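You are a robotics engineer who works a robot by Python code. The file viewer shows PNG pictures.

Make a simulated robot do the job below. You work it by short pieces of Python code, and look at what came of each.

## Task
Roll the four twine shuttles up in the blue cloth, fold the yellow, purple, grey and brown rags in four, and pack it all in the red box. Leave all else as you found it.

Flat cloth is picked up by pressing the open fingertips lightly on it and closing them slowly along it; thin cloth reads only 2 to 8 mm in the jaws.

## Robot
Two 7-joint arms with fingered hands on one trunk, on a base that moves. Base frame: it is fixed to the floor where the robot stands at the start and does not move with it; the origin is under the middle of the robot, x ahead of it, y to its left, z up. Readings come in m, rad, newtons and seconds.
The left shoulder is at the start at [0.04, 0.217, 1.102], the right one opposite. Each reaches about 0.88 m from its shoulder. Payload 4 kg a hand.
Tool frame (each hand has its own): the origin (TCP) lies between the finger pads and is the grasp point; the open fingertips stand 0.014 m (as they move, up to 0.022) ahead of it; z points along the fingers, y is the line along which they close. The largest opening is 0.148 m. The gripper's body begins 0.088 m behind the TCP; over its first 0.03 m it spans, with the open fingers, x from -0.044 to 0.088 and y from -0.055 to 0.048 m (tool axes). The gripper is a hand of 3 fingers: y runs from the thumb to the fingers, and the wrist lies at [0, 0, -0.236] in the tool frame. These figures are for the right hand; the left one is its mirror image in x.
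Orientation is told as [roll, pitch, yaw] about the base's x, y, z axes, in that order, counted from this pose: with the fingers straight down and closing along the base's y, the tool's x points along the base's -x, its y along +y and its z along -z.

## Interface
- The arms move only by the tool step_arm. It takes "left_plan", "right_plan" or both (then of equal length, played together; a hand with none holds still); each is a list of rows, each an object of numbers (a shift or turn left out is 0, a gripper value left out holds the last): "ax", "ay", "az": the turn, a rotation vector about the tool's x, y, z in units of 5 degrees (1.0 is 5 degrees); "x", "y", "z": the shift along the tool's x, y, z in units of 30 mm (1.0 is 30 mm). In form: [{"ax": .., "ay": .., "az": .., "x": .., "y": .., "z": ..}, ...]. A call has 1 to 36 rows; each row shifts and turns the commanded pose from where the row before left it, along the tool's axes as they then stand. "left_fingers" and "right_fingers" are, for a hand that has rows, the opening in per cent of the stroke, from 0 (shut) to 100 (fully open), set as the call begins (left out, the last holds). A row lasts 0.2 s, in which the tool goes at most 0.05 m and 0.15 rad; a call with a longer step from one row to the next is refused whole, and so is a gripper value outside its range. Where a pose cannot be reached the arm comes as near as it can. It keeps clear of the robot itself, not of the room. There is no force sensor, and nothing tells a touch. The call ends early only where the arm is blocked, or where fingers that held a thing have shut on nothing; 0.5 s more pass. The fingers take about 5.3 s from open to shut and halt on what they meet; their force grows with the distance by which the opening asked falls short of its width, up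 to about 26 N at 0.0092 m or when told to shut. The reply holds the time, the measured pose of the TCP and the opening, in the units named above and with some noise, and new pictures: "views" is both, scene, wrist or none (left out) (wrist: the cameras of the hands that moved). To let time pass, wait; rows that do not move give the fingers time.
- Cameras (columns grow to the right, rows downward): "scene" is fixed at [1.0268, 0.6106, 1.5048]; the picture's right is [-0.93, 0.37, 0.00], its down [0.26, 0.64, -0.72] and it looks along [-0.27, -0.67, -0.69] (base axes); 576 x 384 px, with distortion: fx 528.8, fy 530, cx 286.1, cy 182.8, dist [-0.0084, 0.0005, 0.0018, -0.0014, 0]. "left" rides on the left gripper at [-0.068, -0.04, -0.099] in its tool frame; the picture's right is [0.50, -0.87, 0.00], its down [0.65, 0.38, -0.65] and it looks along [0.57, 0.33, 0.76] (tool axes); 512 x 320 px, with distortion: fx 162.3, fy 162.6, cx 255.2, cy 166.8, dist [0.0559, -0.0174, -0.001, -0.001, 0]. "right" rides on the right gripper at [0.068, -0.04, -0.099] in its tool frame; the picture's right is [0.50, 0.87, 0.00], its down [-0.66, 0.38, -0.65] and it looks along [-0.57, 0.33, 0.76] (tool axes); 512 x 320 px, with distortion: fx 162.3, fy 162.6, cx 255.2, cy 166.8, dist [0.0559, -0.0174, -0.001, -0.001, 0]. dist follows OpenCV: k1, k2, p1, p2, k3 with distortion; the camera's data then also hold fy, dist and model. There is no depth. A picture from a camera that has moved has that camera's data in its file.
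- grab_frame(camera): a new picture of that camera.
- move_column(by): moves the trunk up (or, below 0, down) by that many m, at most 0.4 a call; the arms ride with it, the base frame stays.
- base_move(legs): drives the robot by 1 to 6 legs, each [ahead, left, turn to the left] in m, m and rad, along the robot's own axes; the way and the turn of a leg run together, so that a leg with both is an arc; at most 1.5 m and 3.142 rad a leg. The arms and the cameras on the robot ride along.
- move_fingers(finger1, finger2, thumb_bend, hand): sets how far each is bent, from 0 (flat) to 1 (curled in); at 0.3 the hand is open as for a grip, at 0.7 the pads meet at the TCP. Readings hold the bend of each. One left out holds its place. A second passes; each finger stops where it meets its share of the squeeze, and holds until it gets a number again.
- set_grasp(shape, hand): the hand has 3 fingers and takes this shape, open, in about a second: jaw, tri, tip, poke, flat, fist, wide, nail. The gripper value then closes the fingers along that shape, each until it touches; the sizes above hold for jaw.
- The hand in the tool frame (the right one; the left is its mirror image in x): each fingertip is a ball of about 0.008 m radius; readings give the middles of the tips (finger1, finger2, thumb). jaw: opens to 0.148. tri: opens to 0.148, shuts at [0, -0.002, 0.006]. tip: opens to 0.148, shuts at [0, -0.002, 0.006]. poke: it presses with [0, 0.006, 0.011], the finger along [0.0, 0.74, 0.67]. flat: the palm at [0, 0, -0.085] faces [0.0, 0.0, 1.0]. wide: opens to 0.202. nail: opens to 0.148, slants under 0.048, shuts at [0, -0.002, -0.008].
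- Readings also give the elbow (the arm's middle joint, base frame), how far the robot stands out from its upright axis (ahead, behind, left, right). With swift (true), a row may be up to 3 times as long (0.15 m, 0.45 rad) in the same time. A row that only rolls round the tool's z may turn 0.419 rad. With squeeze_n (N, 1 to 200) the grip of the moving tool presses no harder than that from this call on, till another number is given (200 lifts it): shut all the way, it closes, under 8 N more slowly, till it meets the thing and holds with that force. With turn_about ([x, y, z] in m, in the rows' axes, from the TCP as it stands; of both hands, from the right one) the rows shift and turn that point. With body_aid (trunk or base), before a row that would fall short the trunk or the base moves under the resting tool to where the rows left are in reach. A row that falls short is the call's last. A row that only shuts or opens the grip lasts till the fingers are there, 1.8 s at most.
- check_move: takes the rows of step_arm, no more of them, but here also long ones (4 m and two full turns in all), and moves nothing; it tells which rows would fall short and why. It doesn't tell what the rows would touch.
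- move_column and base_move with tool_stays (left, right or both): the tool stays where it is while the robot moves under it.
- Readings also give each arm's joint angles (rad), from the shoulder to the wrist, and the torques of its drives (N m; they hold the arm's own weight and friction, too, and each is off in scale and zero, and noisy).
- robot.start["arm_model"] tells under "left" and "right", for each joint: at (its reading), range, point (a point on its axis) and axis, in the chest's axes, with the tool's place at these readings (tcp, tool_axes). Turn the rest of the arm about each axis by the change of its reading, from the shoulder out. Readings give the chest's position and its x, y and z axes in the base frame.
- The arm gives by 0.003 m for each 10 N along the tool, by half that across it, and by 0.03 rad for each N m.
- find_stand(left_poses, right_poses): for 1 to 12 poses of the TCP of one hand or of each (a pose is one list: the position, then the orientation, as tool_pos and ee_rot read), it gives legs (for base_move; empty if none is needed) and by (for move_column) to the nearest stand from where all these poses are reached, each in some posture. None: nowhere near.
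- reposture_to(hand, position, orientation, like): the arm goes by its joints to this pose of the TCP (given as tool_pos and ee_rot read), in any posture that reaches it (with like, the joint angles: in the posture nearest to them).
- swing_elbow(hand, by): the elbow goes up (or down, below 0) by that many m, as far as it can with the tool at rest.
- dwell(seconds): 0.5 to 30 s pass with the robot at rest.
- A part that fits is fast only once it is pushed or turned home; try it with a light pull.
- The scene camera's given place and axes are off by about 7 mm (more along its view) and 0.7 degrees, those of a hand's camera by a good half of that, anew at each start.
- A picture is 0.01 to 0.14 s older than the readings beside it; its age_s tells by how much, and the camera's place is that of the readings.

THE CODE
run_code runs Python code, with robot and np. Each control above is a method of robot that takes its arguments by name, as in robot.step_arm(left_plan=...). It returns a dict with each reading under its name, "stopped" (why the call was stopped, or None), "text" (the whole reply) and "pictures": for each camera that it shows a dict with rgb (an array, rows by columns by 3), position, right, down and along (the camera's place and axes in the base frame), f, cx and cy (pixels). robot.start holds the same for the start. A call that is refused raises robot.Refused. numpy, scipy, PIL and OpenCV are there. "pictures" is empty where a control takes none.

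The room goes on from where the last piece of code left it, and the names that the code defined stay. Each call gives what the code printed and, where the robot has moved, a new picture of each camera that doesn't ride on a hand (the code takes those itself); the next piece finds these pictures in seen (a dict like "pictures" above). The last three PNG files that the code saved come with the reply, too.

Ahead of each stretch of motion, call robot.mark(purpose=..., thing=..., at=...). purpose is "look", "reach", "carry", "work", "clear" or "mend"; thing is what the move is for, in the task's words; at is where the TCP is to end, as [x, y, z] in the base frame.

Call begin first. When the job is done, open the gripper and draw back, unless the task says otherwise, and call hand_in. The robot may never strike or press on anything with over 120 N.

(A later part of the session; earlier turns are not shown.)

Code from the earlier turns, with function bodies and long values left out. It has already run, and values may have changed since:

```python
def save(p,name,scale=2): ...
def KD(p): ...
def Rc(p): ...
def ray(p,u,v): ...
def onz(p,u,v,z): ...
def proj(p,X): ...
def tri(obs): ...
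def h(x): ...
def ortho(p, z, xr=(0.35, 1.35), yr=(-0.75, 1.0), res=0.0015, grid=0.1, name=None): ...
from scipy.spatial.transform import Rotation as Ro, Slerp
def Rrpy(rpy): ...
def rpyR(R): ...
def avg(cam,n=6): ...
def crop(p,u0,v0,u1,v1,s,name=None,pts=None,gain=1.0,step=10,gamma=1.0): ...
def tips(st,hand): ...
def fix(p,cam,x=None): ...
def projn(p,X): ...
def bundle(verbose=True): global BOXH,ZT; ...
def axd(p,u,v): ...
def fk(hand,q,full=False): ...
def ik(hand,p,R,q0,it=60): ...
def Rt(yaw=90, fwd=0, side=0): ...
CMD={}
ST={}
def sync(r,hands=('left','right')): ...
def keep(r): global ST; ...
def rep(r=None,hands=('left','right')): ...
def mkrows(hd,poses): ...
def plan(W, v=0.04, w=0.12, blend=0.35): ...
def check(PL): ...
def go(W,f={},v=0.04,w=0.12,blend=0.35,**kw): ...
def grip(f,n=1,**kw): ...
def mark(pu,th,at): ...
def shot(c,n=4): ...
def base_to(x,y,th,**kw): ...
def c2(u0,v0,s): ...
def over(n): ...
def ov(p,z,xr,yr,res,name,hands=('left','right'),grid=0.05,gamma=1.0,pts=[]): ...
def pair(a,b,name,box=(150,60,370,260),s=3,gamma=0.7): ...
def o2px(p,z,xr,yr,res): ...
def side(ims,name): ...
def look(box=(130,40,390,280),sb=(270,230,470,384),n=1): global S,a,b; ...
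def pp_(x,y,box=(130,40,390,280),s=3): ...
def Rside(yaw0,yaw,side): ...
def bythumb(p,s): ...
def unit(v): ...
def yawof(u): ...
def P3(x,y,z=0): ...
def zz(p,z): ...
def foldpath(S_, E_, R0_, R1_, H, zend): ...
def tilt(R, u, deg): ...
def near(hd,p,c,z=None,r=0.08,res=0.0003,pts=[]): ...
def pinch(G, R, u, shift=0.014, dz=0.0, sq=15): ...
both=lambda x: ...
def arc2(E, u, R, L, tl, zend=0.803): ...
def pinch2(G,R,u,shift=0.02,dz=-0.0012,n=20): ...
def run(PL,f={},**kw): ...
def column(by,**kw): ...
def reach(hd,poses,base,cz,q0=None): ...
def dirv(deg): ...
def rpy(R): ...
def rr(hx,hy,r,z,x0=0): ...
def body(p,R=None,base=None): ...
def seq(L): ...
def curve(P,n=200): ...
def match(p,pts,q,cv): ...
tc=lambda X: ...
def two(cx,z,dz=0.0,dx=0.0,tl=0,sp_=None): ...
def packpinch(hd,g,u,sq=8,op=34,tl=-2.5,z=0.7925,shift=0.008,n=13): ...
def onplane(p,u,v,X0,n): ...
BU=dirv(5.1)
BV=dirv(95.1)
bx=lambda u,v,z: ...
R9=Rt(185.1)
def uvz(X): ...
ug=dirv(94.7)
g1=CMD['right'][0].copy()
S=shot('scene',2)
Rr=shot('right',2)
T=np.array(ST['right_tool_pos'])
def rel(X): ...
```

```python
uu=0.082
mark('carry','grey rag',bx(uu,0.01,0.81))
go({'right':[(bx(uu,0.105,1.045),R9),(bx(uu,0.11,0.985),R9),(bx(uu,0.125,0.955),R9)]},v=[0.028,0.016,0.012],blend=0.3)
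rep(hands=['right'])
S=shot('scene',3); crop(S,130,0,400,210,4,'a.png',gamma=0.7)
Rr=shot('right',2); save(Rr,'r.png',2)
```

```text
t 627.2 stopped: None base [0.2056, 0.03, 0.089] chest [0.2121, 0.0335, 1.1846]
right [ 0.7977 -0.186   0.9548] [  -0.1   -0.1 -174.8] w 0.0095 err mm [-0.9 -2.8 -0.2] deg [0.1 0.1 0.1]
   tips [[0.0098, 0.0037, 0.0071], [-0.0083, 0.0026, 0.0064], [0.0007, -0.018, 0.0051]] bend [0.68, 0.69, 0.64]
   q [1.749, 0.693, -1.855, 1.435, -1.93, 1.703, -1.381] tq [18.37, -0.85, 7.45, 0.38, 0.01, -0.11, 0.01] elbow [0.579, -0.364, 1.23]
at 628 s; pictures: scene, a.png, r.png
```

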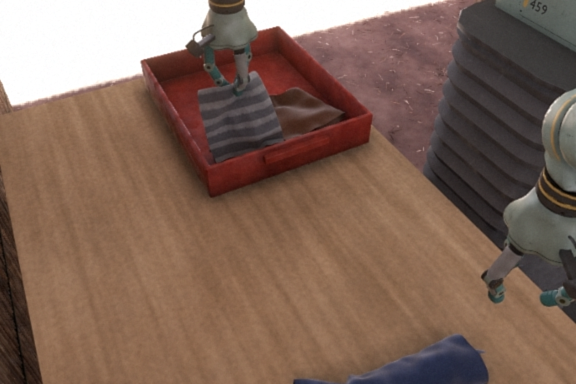

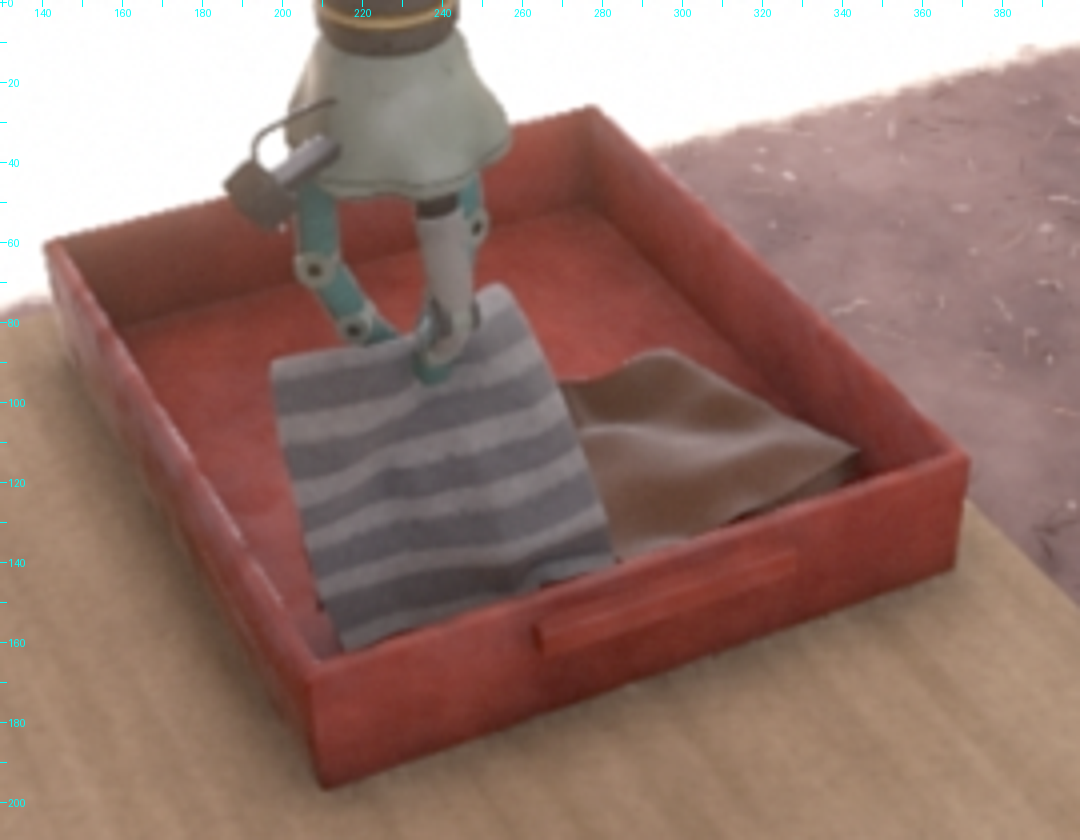

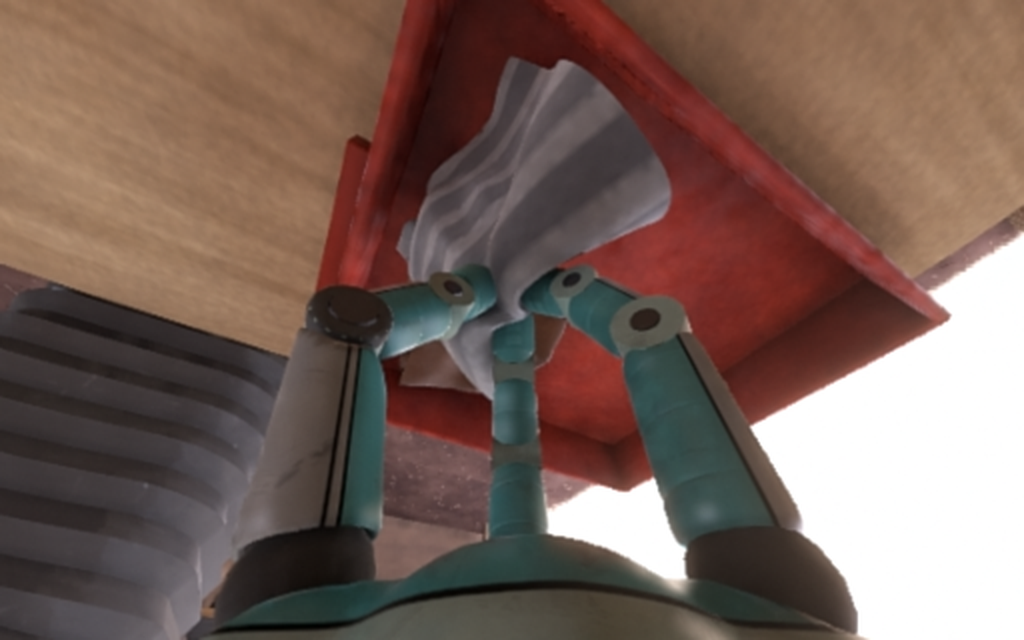

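```python
go({'right':[(bx(uu,0.125,0.937),R9),(bx(uu,0.085,0.890),R9),(bx(uu,0.04,0.84),R9),(bx(uu,0.012,0.811),R9)]},v=[0.012,0.014,0.014,0.01])
rep(hands=['right'])
S=shot('scene',3); crop(S,130,0,400,210,4,'a.png',gamma=0.7)
Rr=shot('right',2); save(Rr,'r.png',2)
ov(Rr,0.79,(0.62,0.95),(-0.42,-0.08),0.0004,'b.png',hands=['right'],gamma=0.8,pts=[bx(0.17,0.199,0.79),bx(0.17,0,0.79),bx(0,0.199,0.79),bx(0,0,0.79)]);
```

```text
t 631.6 stopped: None base [0.2056, 0.03, 0.089] chest [0.2115, 0.0334, 1.1846]
right [ 0.8084 -0.2974  0.8114] [  -0.2    0.  -174.8] w 0.0095 err mm [-0.2 -1.6  0.4] deg [0.2 0.  0.1]
   tips [[0.0098, 0.0037, 0.0071], [-0.0083, 0.0026, 0.0064], [0.0004, -0.0174, 0.005]] bend [0.68, 0.69, 0.64]
   q [1.464, 0.792, -1.857, 1.192, -1.911, 1.422, -1.583] tq [16.96, 1.38, 6.02, 0.04, -0.07, -0.08, -0.01] elbow [0.56, -0.394, 1.147]
at 632 s; pictures: scene, a.png, r.png, b.png
```

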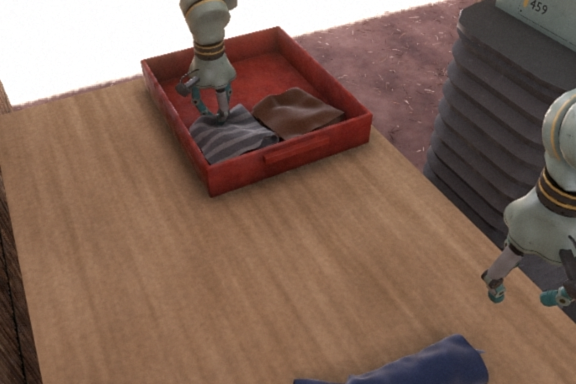

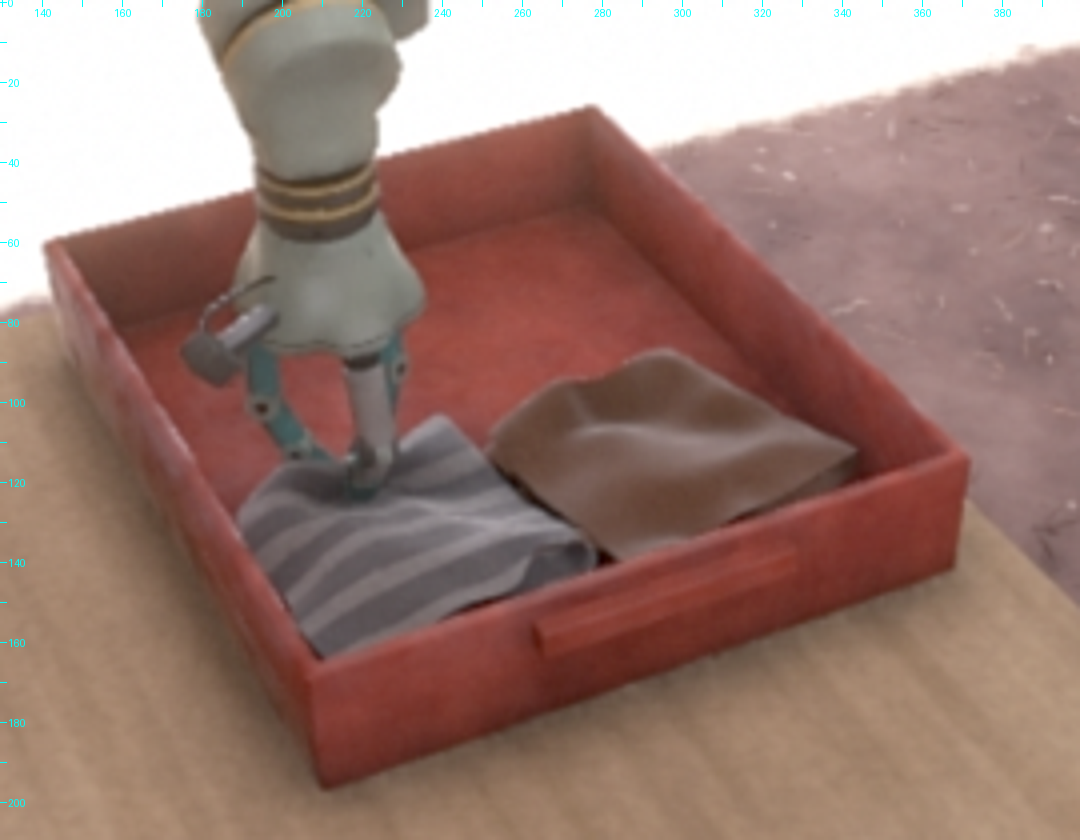

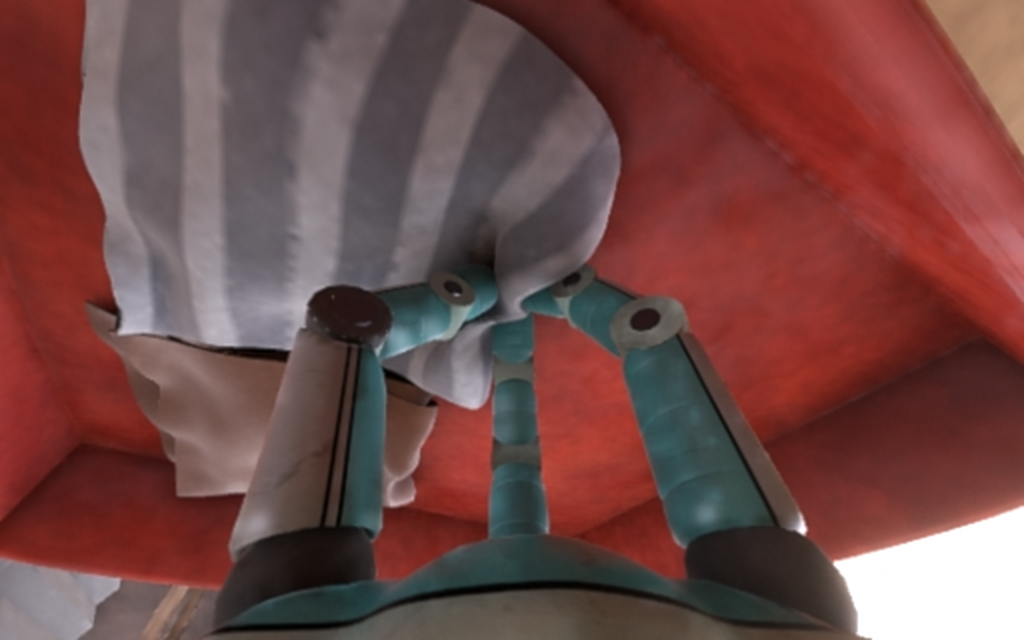

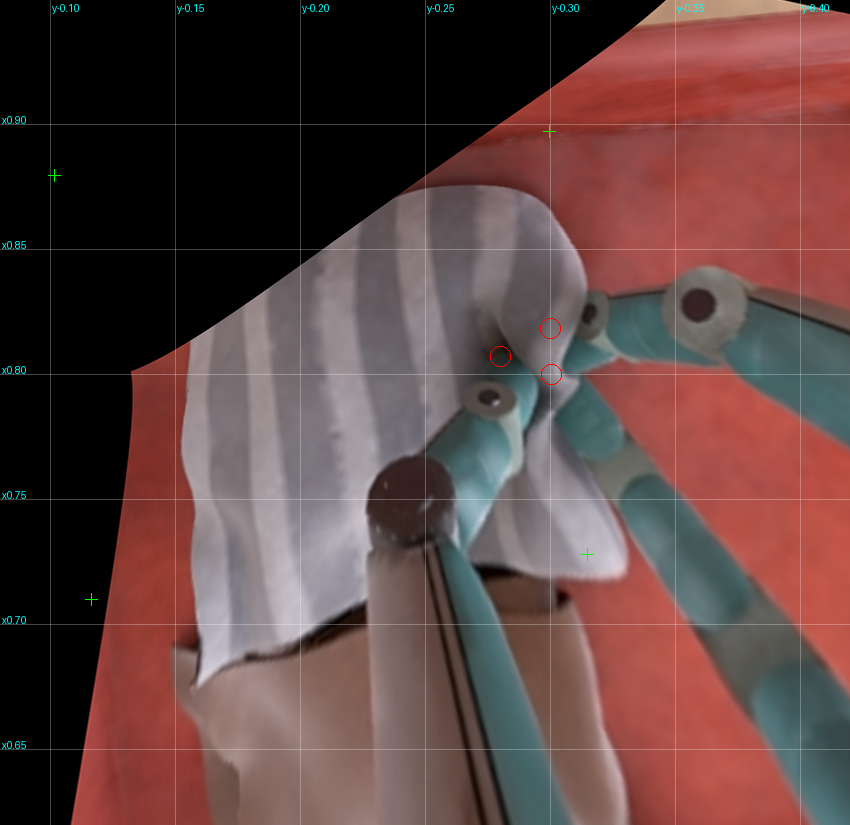

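```python
B2=(0.140,0.72,0.089)
gy=np.array([0.667,0.525,0]); gp=np.array([0.670,0.935,0])
Ry=Rt(182); Rp=Rt(2)
print(reach('right',[(zz(gy,0.88),Ry),(zz(gy,0.7925),Ry),(zz(gy,1.04),Ry),(zz(gy,1.04),Rt(90)),(zz(gy,1.04),Rt(5))],B2,1.185))
print(reach('left',[(zz(gp,0.93),Rt(60)),(zz(gp,0.88),Rp),(zz(gp,0.7925),Rp),(zz(gp,1.04),Rp)],B2,1.185))
mark('clear','grey rag',bx(uu,0.004,0.87))
grip({'right':22},n=1)
go({'right':[(bx(uu,0.006,0.83),R9),(bx(uu,0.004,0.87),R9)]},v=[0.01,0.02])
rep(hands=['right'])
Rr=shot('right',2); save(Rr,'r.png',2)
S=shot('scene',3); crop(S,130,0,400,210,4,'a.png',gamma=0.7);
```

```text
['0:j3 0.72', '0:j3 0.70', '0:j3 0.74', '0:j4 0.82', '0:j5 0.67']
['0:j5 0.81', '0:j3 0.72', '0:j3 0.70', '0:j3 0.74']
t 635.2 stopped: None base [0.2056, 0.03, 0.089] chest [0.2116, 0.0332, 1.1846]
right [ 0.8093 -0.3048  0.8694] [  -0.1    0.  -174.8] w 0.0325 err mm [-0.  -1.1 -0.6] deg [0.1 0.  0.1]
   tips [[0.0207, 0.012, 0.0046], [-0.0202, 0.012, 0.0064], [0.0004, -0.0243, 0.0054]] bend [0.61, 0.62, 0.61]
   q [1.587, 0.833, -1.876, 1.25, -1.915, 1.538, -1.623] tq [18.44, 0.27, 6.33, -0.05, 0.22, 0.08, -0.06] elbow [0.554, -0.406, 1.181]
at 635 s; pictures: scene, r.png, a.png
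```

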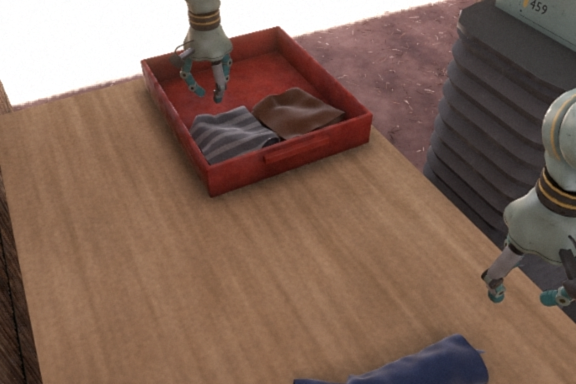

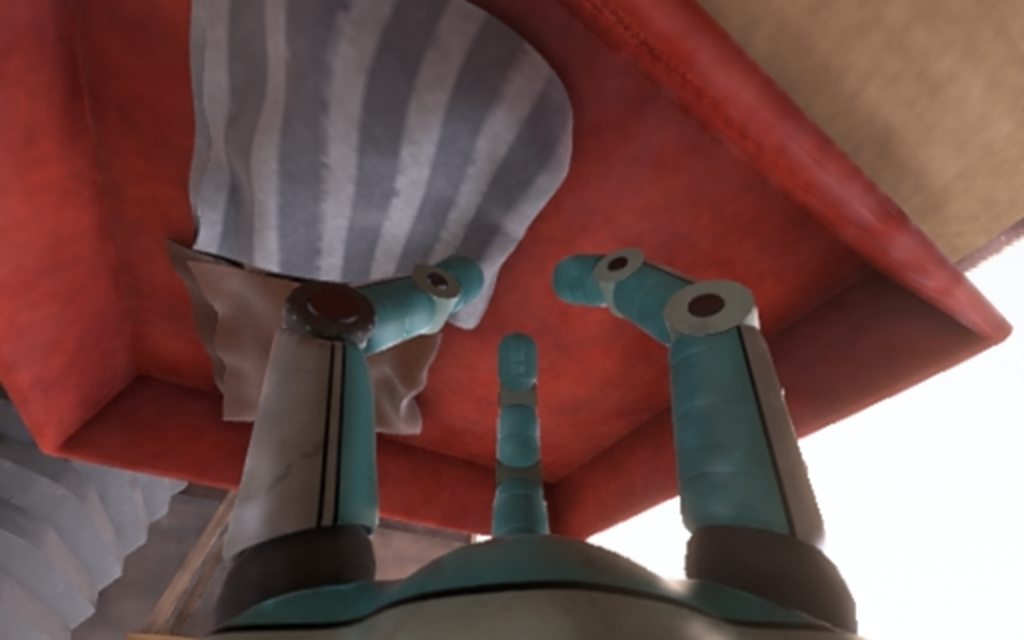

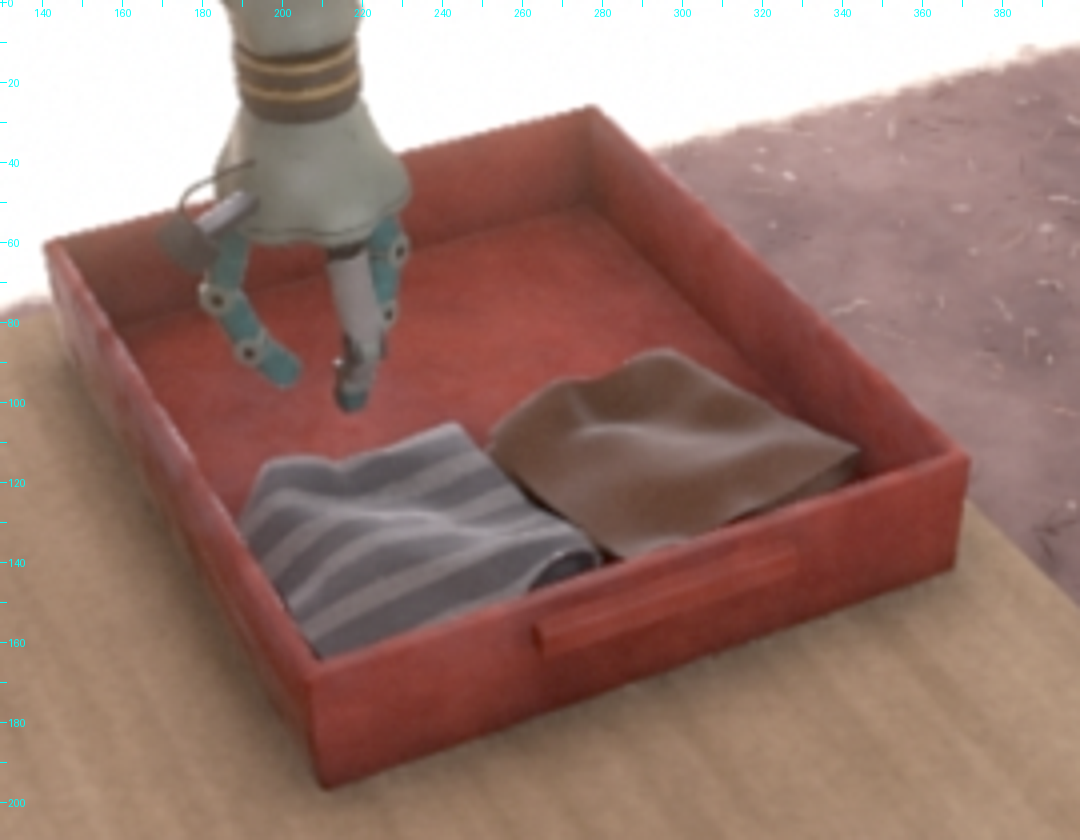

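```python
S=shot('scene',8); Rr=shot('right',6)
crop(S,180,80,350,175,7,'a.png',gamma=0.6); crop(Rr,70,0,300,230,4,'b.png',gamma=0.7);
```

```text
at 635 s; pictures: a.png, b.png
```

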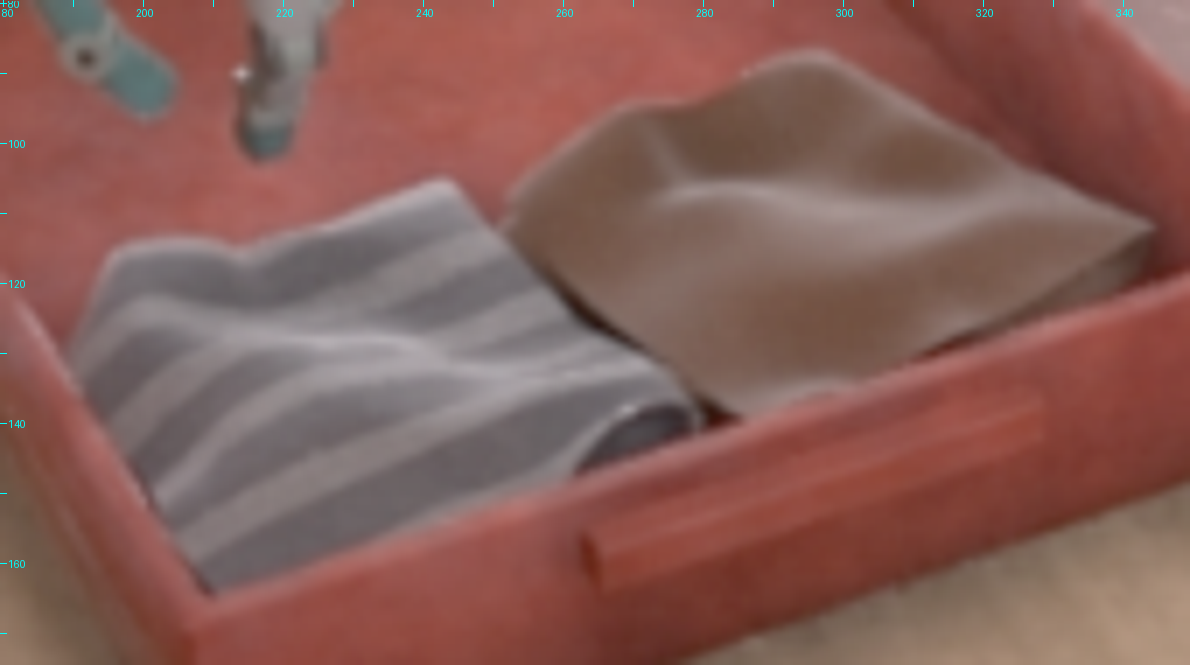

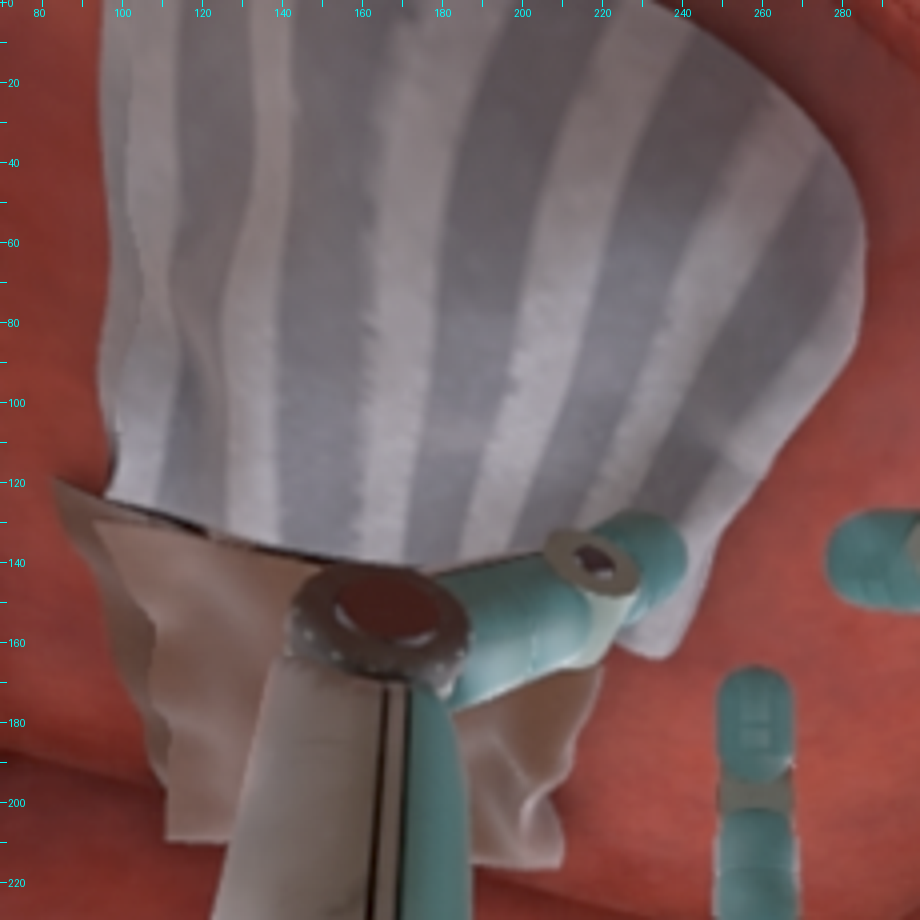

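```python
st={2:([(192,130),(200,123),(212,125),(225,124),(235,120),(247,115)],[(268,30),(250,62),(237,85),(225,115),(220,130),(215,150)]),
3:([(197,141),(205,132),(213,128),(230,127),(245,126),(255,122)],[(233,5),(220,35),(210,65),(203,95),(192,125),(190,140)]),
4:([(203,150),(212,140),(222,133),(235,131),(252,132),(263,128)],[(186,-10),(182,5),(174,40),(170,75),(168,100),(165,140)]),
5:([(207,158),(220,149),(235,142),(250,136),(268,132)],[(136,-20),(136,5),(138,40),(132,80),(132,110),(133,134)])}
import io,contextlib
for k,(a,b) in st.items():
    with contextlib.redirect_stdout(io.StringIO()): X=match(S,a,Rr,b)
    print(k,[tuple(uvz(x)) for x in X])
for a,b in [((344,112),(111,209)),((297,87),(209,216)),((243,105),(236,164)),((251,111),(220,167))]:
    X,e=tri([(S,*a),(Rr,*b)]); print(uvz(X),e)
```

```text
2 [(np.float64(0.147), np.float64(0.033), np.float64(0.808)), (np.float64(0.129), np.float64(0.035), np.float64(0.822)), (np.float64(0.104), np.float64(0.037), np.float64(0.809)), (np.float64(0.074), np.float64(0.035), np.float64(0.799)), (np.float64(0.05), np.float64(0.033), np.float64(0.8)), (np.float64(0.019), np.float64(0.028), np.float64(0.799))]
3 [(np.float64(0.148), np.float64(0.062), np.float64(0.8)), (np.float64(0.129), np.float64(0.062), np.float64(0.817)), (np.float64(0.11), np.float64(0.062), np.float64(0.82)), (np.float64(0.073), np.float64(0.061), np.float64(0.809)), (np.float64(0.04), np.float64(0.062), np.float64(0.8)), (np.float64(0.015), np.float64(0.059), np.float64(0.799))]
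4 [(np.float64(0.142), np.float64(0.093), np.float64(0.799)), (np.float64(0.124), np.float64(0.09), np.float64(0.815)), (np.float64(0.101), np.float64(0.087), np.float64(0.822)), (np.float64(0.072), np.float64(0.087), np.float64(0.816)), (np.float64(0.035), np.float64(0.088), np.float64(0.801)), (np.float64(0.008), np.float64(0.085), np.float64(0.799))]
5 [(np.float64(0.137), np.float64(0.121), np.float64(0.801)), (np.float64(0.119), np.float64(0.118), np.float64(0.81)), (np.float64(0.085), np.float64(0.115), np.float64(0.812)), (np.float64(0.051), np.float64(0.114), np.float64(0.815)), (np.float64(0.01), np.float64(0.114), np.float64(0.809))]
[-0.165  0.13   0.811] [0.0001, 0.0001]
[-0.129 -0.017  0.799] [0.0002, 0.0002]
[ 0.014 -0.004  0.804] [0.0, 0.0]
[0.    0.013 0.799] [0.0047, 0.0047]
at 635 s; pictures: none, as the robot has not moved
```

```python
mark('work','grey rag',bx(0.093,0.07,0.811))
go({'right':[(bx(0.093,0.07,0.855),R9),(bx(0.093,0.07,0.83),R9),(bx(0.093,0.07,0.811),R9)]},v=[0.025,0.012,0.007]); rep(hands=['right'])
S1=shot('scene',3)
grip({'right':40},n=1); rep(hands=['right'])
S2=shot('scene',3); Rr=shot('right',2); save(Rr,'r.png',2)
side([crop(S1,180,80,300,175,7,gamma=0.6),crop(S2,180,80,300,175,7,gamma=0.6)],'a.png')
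```

```text
t 637.4 stopped: None base [0.2056, 0.03, 0.089] chest [0.2116, 0.0336, 1.1846]
right [ 0.8145 -0.2374  0.8116] [  -0.1    0.  -174.8] w 0.0325 err mm [ 0.1 -0.4  0.6] deg [0.1 0.  0.1]
   tips [[0.0207, 0.012, 0.0046], [-0.0202, 0.012, 0.0064], [0.0004, -0.0243, 0.0054]] bend [0.62, 0.62, 0.61]
   q [1.464, 0.696, -1.848, 1.216, -1.941, 1.436, -1.461] tq [17.57, 1.89, 6.02, 0.93, -0.06, -0.13, 0.0] elbow [0.579, -0.365, 1.145]
t 639.2 stopped: None base [0.2056, 0.03, 0.089] chest [0.2118, 0.0335, 1.1846]
right [ 0.8143 -0.2378  0.8111] [  -0.1    0.  -174.8] w 0.0413 err mm [-0.1 -0.8  0.1] deg [0.1 0.  0.1]
   tips [[0.0199, 0.0121, 0.004], [-0.0189, 0.0119, 0.0042], [0.0002, -0.0278, 0.0048]] bend [0.63, 0.63, 0.58]
   q [1.463, 0.696, -1.848, 1.218, -1.941, 1.436, -1.461] tq [19.05, 1.15, 6.33, 0.39, 0.07, -0.02, -0.03] elbow [0.579, -0.365, 1.145]
at 639 s; pictures: scene, r.png, a.png
```

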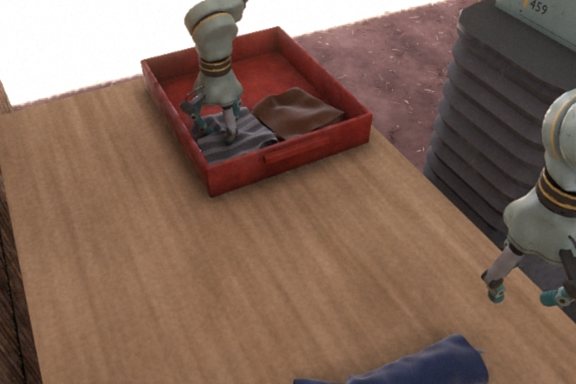

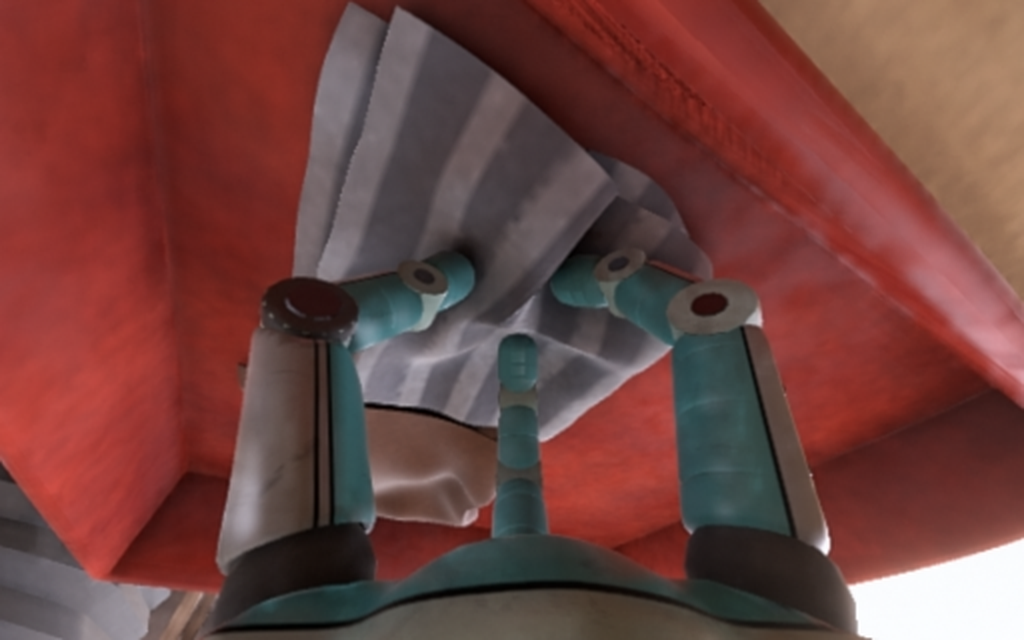

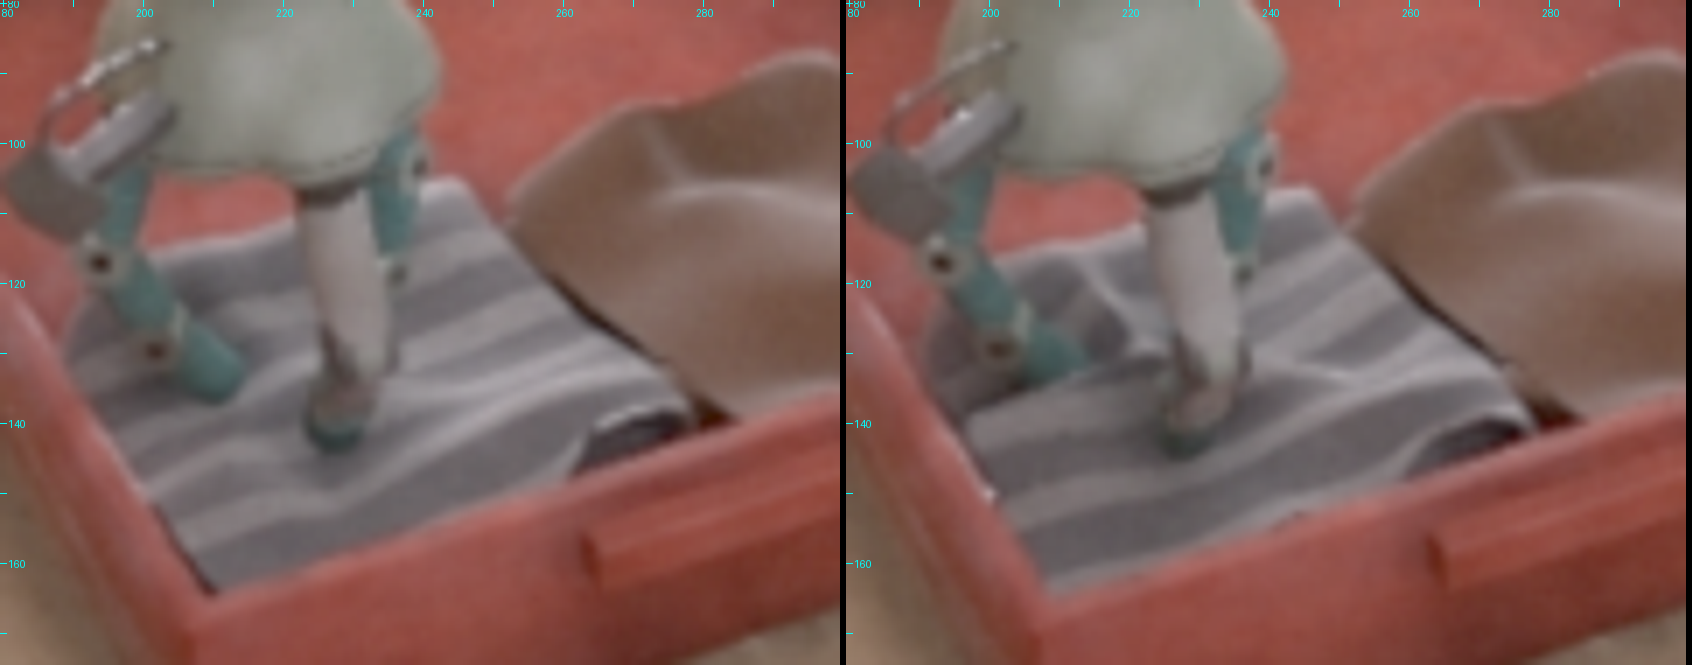

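```python
mark('clear','grey rag',bx(0.093,0.07,0.87))
try:
    go({'right':[(bx(0.093,0.07,0.825),R9),(bx(0.093,0.07,0.87),R9)]},v=[0.007,0.02])
except RuntimeError as e: print(e)
rep(hands=['right'])
S=shot('scene',5); Rr=shot('right',3); save(Rr,'r.png',2)
crop(S,180,80,350,175,7,'a.png',gamma=0.6);
```

```text
t 641.0 stopped: None base [0.2056, 0.03, 0.089] chest [0.2118, 0.0334, 1.1846]
right [ 0.8145 -0.2384  0.8694] [  -0.1    0.  -174.8] w 0.0592 err mm [ 0.1 -1.4 -0.6] deg [0.1 0.  0.1]
   tips [[0.0333, 0.0197, 0.0069], [-0.0323, 0.019, 0.006], [-0.0007, -0.0391, 0.0051]] bend [0.54, 0.54, 0.54]
   q [1.581, 0.73, -1.862, 1.288, -1.934, 1.543, -1.48] tq [19.51, 0.82, 6.67, 0.07, 0.18, 0.1, -0.05] elbow [0.576, -0.375, 1.18]
at 641 s; pictures: scene, r.png, a.png
```

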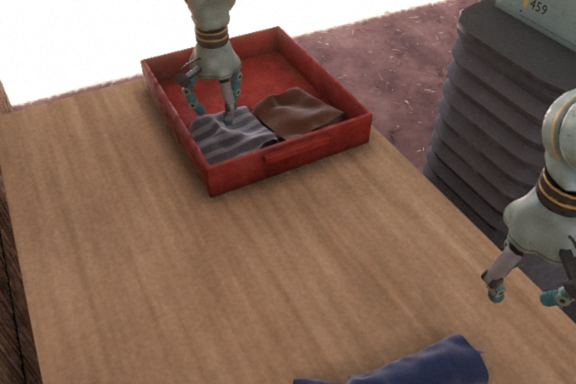

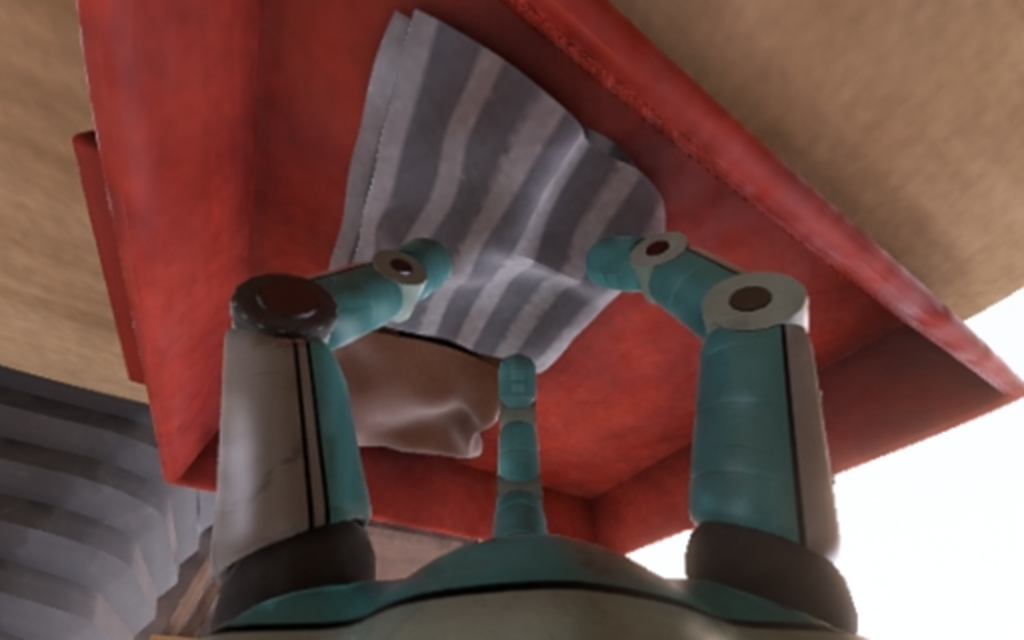

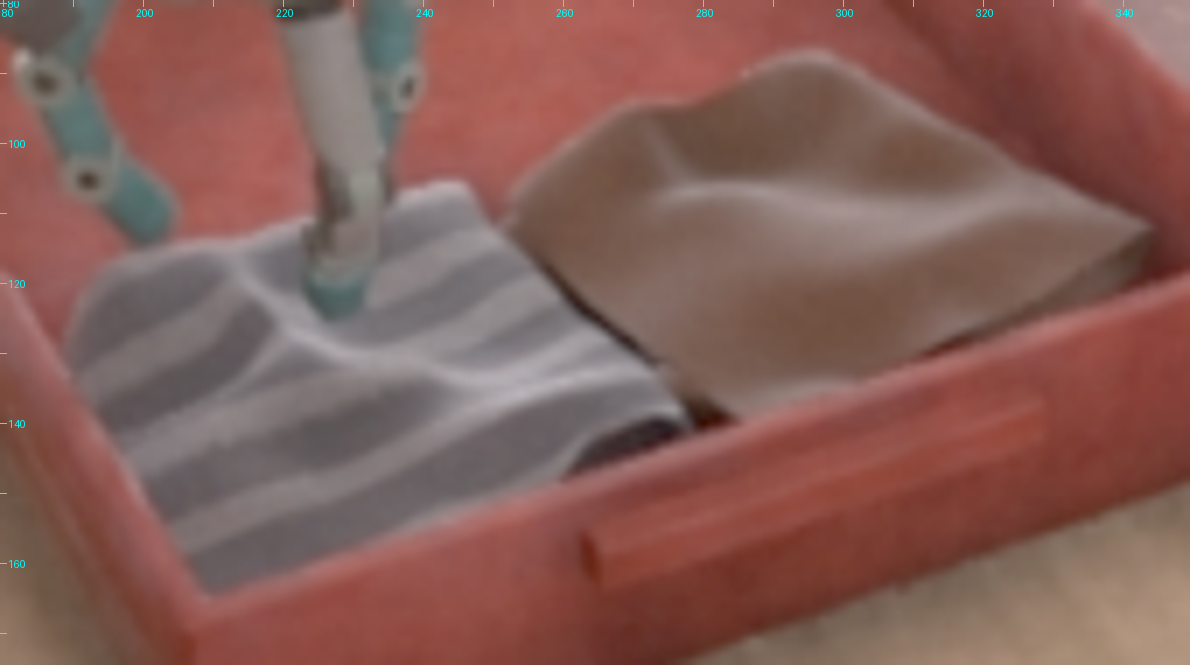

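```python
crop(Rr,160,0,350,200,5,'b.png',gamma=0.7);
```

```text
at 641 s; pictures: b.png
```

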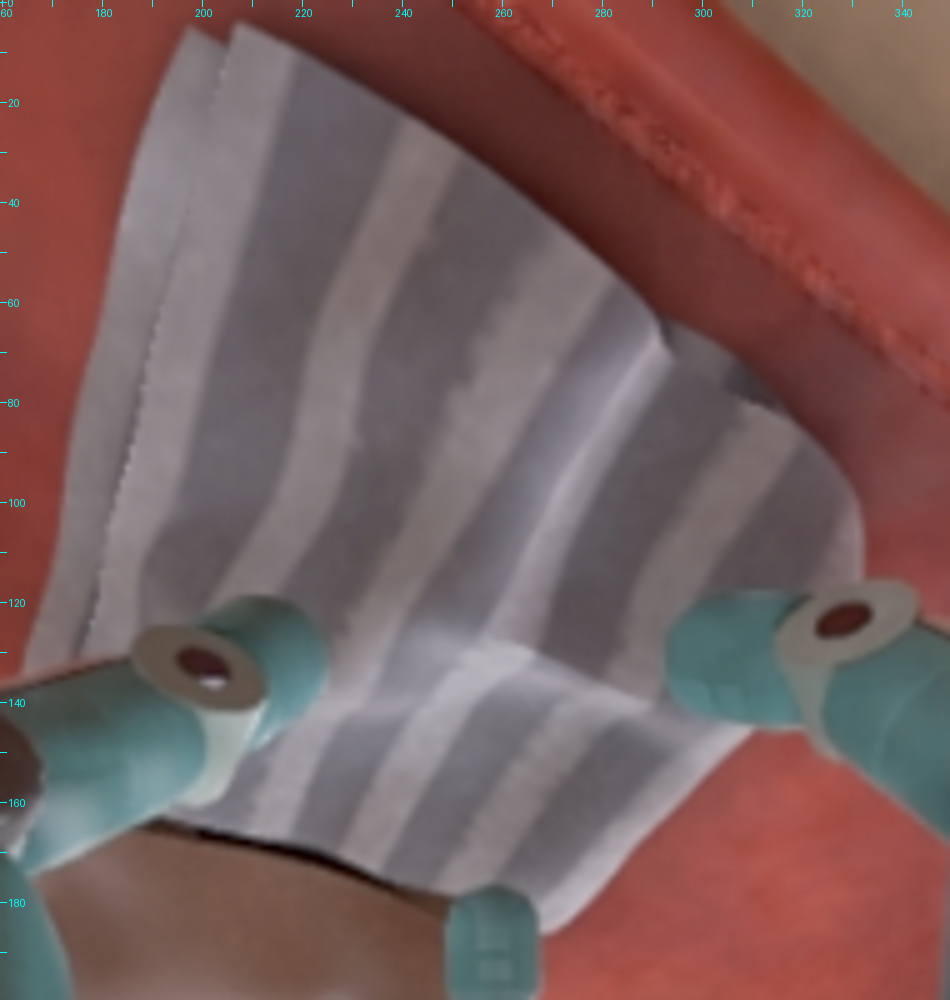

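```python
st={2:([(192,134),(202,127),(212,121),(236,119),(247,114)],[(315,84),(300,104),(287,125),(283,140),(268,155),(252,178)]),
3:([(198,142),(212,135),(221,127),(240,126),(255,121)],[(290,68),(275,95),(262,122),(256,133),(244,148),(232,172)]),
4:([(203,146),(220,137),(233,131),(250,132),(263,126)],[(278,48),(260,80),(245,105),(230,135),(222,148),(213,167)]),
5:([(208,157),(225,149),(240,141),(255,135),(268,132)],[(246,27),(230,60),(223,90),(208,120),(190,160)])}
for k,(a,b) in st.items():
    with contextlib.redirect_stdout(io.StringIO()): X=match(S,a,Rr,b)
    print(k,np.array([uvz(x) for x in X]).tolist())
for uv in [(197,5),(207,4),(330,100),(268,186)]: print(uvz(onz(Rr,*uv,0.797)))
```

```text
2 [[0.15, 0.039, 0.803], [0.128, 0.045, 0.818], [0.105, 0.042, 0.823], [0.046, 0.03, 0.799], [0.02, 0.03, 0.804]]
3 [[0.148, 0.067, 0.801], [0.116, 0.066, 0.807], [0.095, 0.067, 0.821], [0.052, 0.064, 0.806], [0.015, 0.06, 0.804]]
4 [[0.144, 0.085, 0.803], [0.106, 0.089, 0.815], [0.077, 0.089, 0.82], [0.039, 0.087, 0.801], [0.009, 0.086, 0.806]]
5 [[0.145, 0.114, 0.796], [0.107, 0.113, 0.801], [0.074, 0.114, 0.81], [0.04, 0.115, 0.814], [0.011, 0.116, 0.811]]
[0.145 0.151 0.797]
[0.149 0.145 0.797]
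[0.147 0.012 0.797]
[ 0.004 -0.004  0.797]
at 641 s; pictures: none, as the robot has not moved
```

```python
def frombase(p,R,B):
    # pose that, carried by the present base to B, ends at (p,R)
    Rb=Ro.from_euler('z',B[2]).as_matrix(); pr=Rb.T@(np.array(p)-np.array([B[0],B[1],0]))
    return body(pr,Rb.T@R)
pr=frombase(zz(gy,0.905),Ry,B2); pl=frombase(zz(gp,0.905),Rp,B2)
print(pr[0],pl[0])
mark('reach','yellow and purple rags',zz(gy,0.905))
c=CMD['right'][0]; cl=CMD['left'][0]
go({'right':[(c+[-0.01,0.005,0.035],R9),pr],'left':[(cl+0.15*(pl[0]-cl),Rt(80)),pl]},{'right':34,'left':34},v=0.035,w=0.14)
base_to(*B2); rep()
Rr=shot('right',3); Ll=shot('left',3); save(Rr,'r.png',2); save(Ll,'l.png',2)
```

```text
[ 0.7326 -0.165   0.905 ] [0.7356 0.245  0.905 ]
t 648.0 stopped: None base [0.1351, 0.728, 0.1] chest [0.143, 0.7231, 1.1846]
left [0.6648 0.9387 0.9055] [0.2 0.1 2.7] w 0.0504 err mm [0. 0. 0.] deg [0. 0. 0.]
   tips [[-0.0277, 0.0171, 0.0066], [0.0276, 0.0154, 0.0054], [-0.0003, -0.034, 0.0056]] bend [0.57, 0.57, 0.57]
   q [1.646, 0.527, -1.827, 1.548, -1.986, 1.616, -1.1] tq [14.35, -0.04, 7.36, -0.9, -0.03, -0.03, 0.01] elbow [0.468, 1.134, 1.202]
right [0.6653 0.5291 0.9048] [  -0.1   -0.1 -177.2] w 0.0504 err mm [0. 0. 0.] deg [0. 0. 0.]
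   tips [[0.0287, 0.0167, 0.0065], [-0.0287, 0.0179, 0.0055], [0.0003, -0.0333, 0.0059]] bend [0.56, 0.57, 0.56]
   q [1.658, 0.773, -1.838, 1.747, -2.032, 1.62, -1.04] tq [17.24, -0.99, 7.46, 0.4, 0.17, -0.05, -0.09] elbow [0.501, 0.307, 1.202]
at 648 s; pictures: scene, r.png, l.png
```

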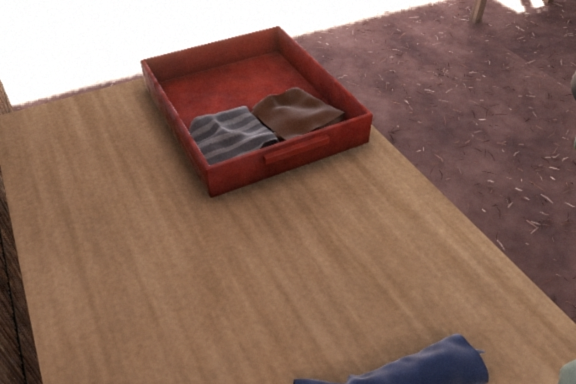

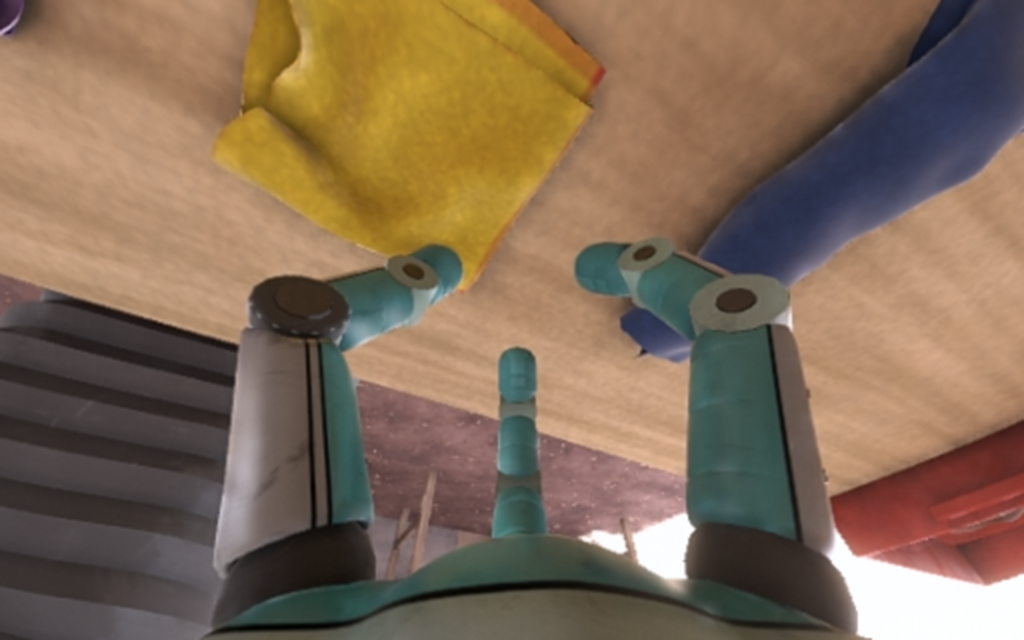

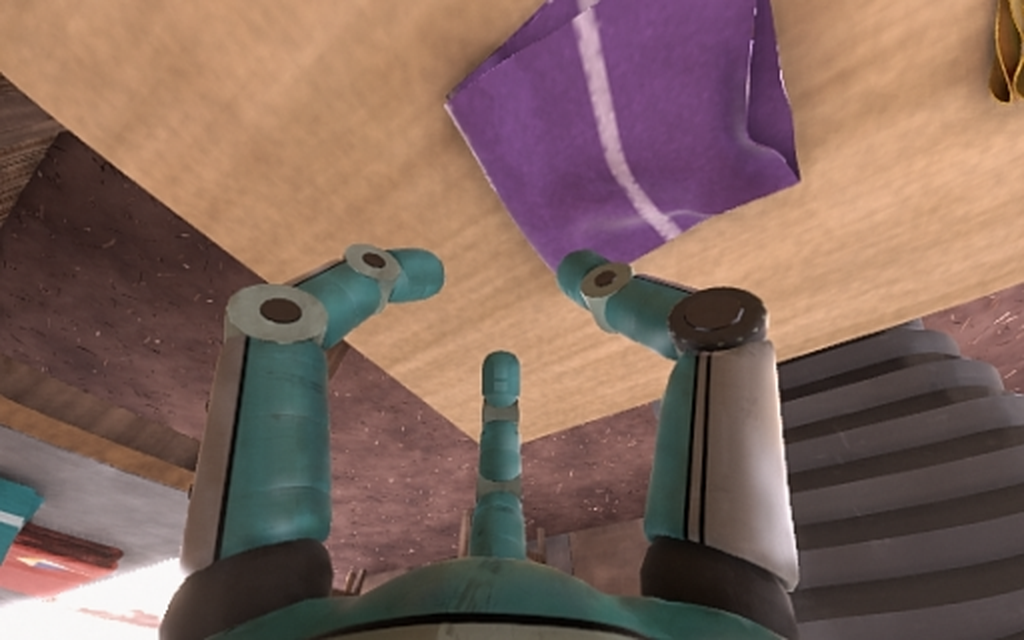

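```python
ov(Rr,0.786,(0.56,0.80),(0.46,0.72),0.0003,'a.png',hands=['right'],gamma=0.8)
ov(Ll,0.786,(0.56,0.80),(0.74,1.00),0.0003,'b.png',hands=['left'],gamma=0.8);
```

```text
at 648 s; pictures: a.png, b.png
```

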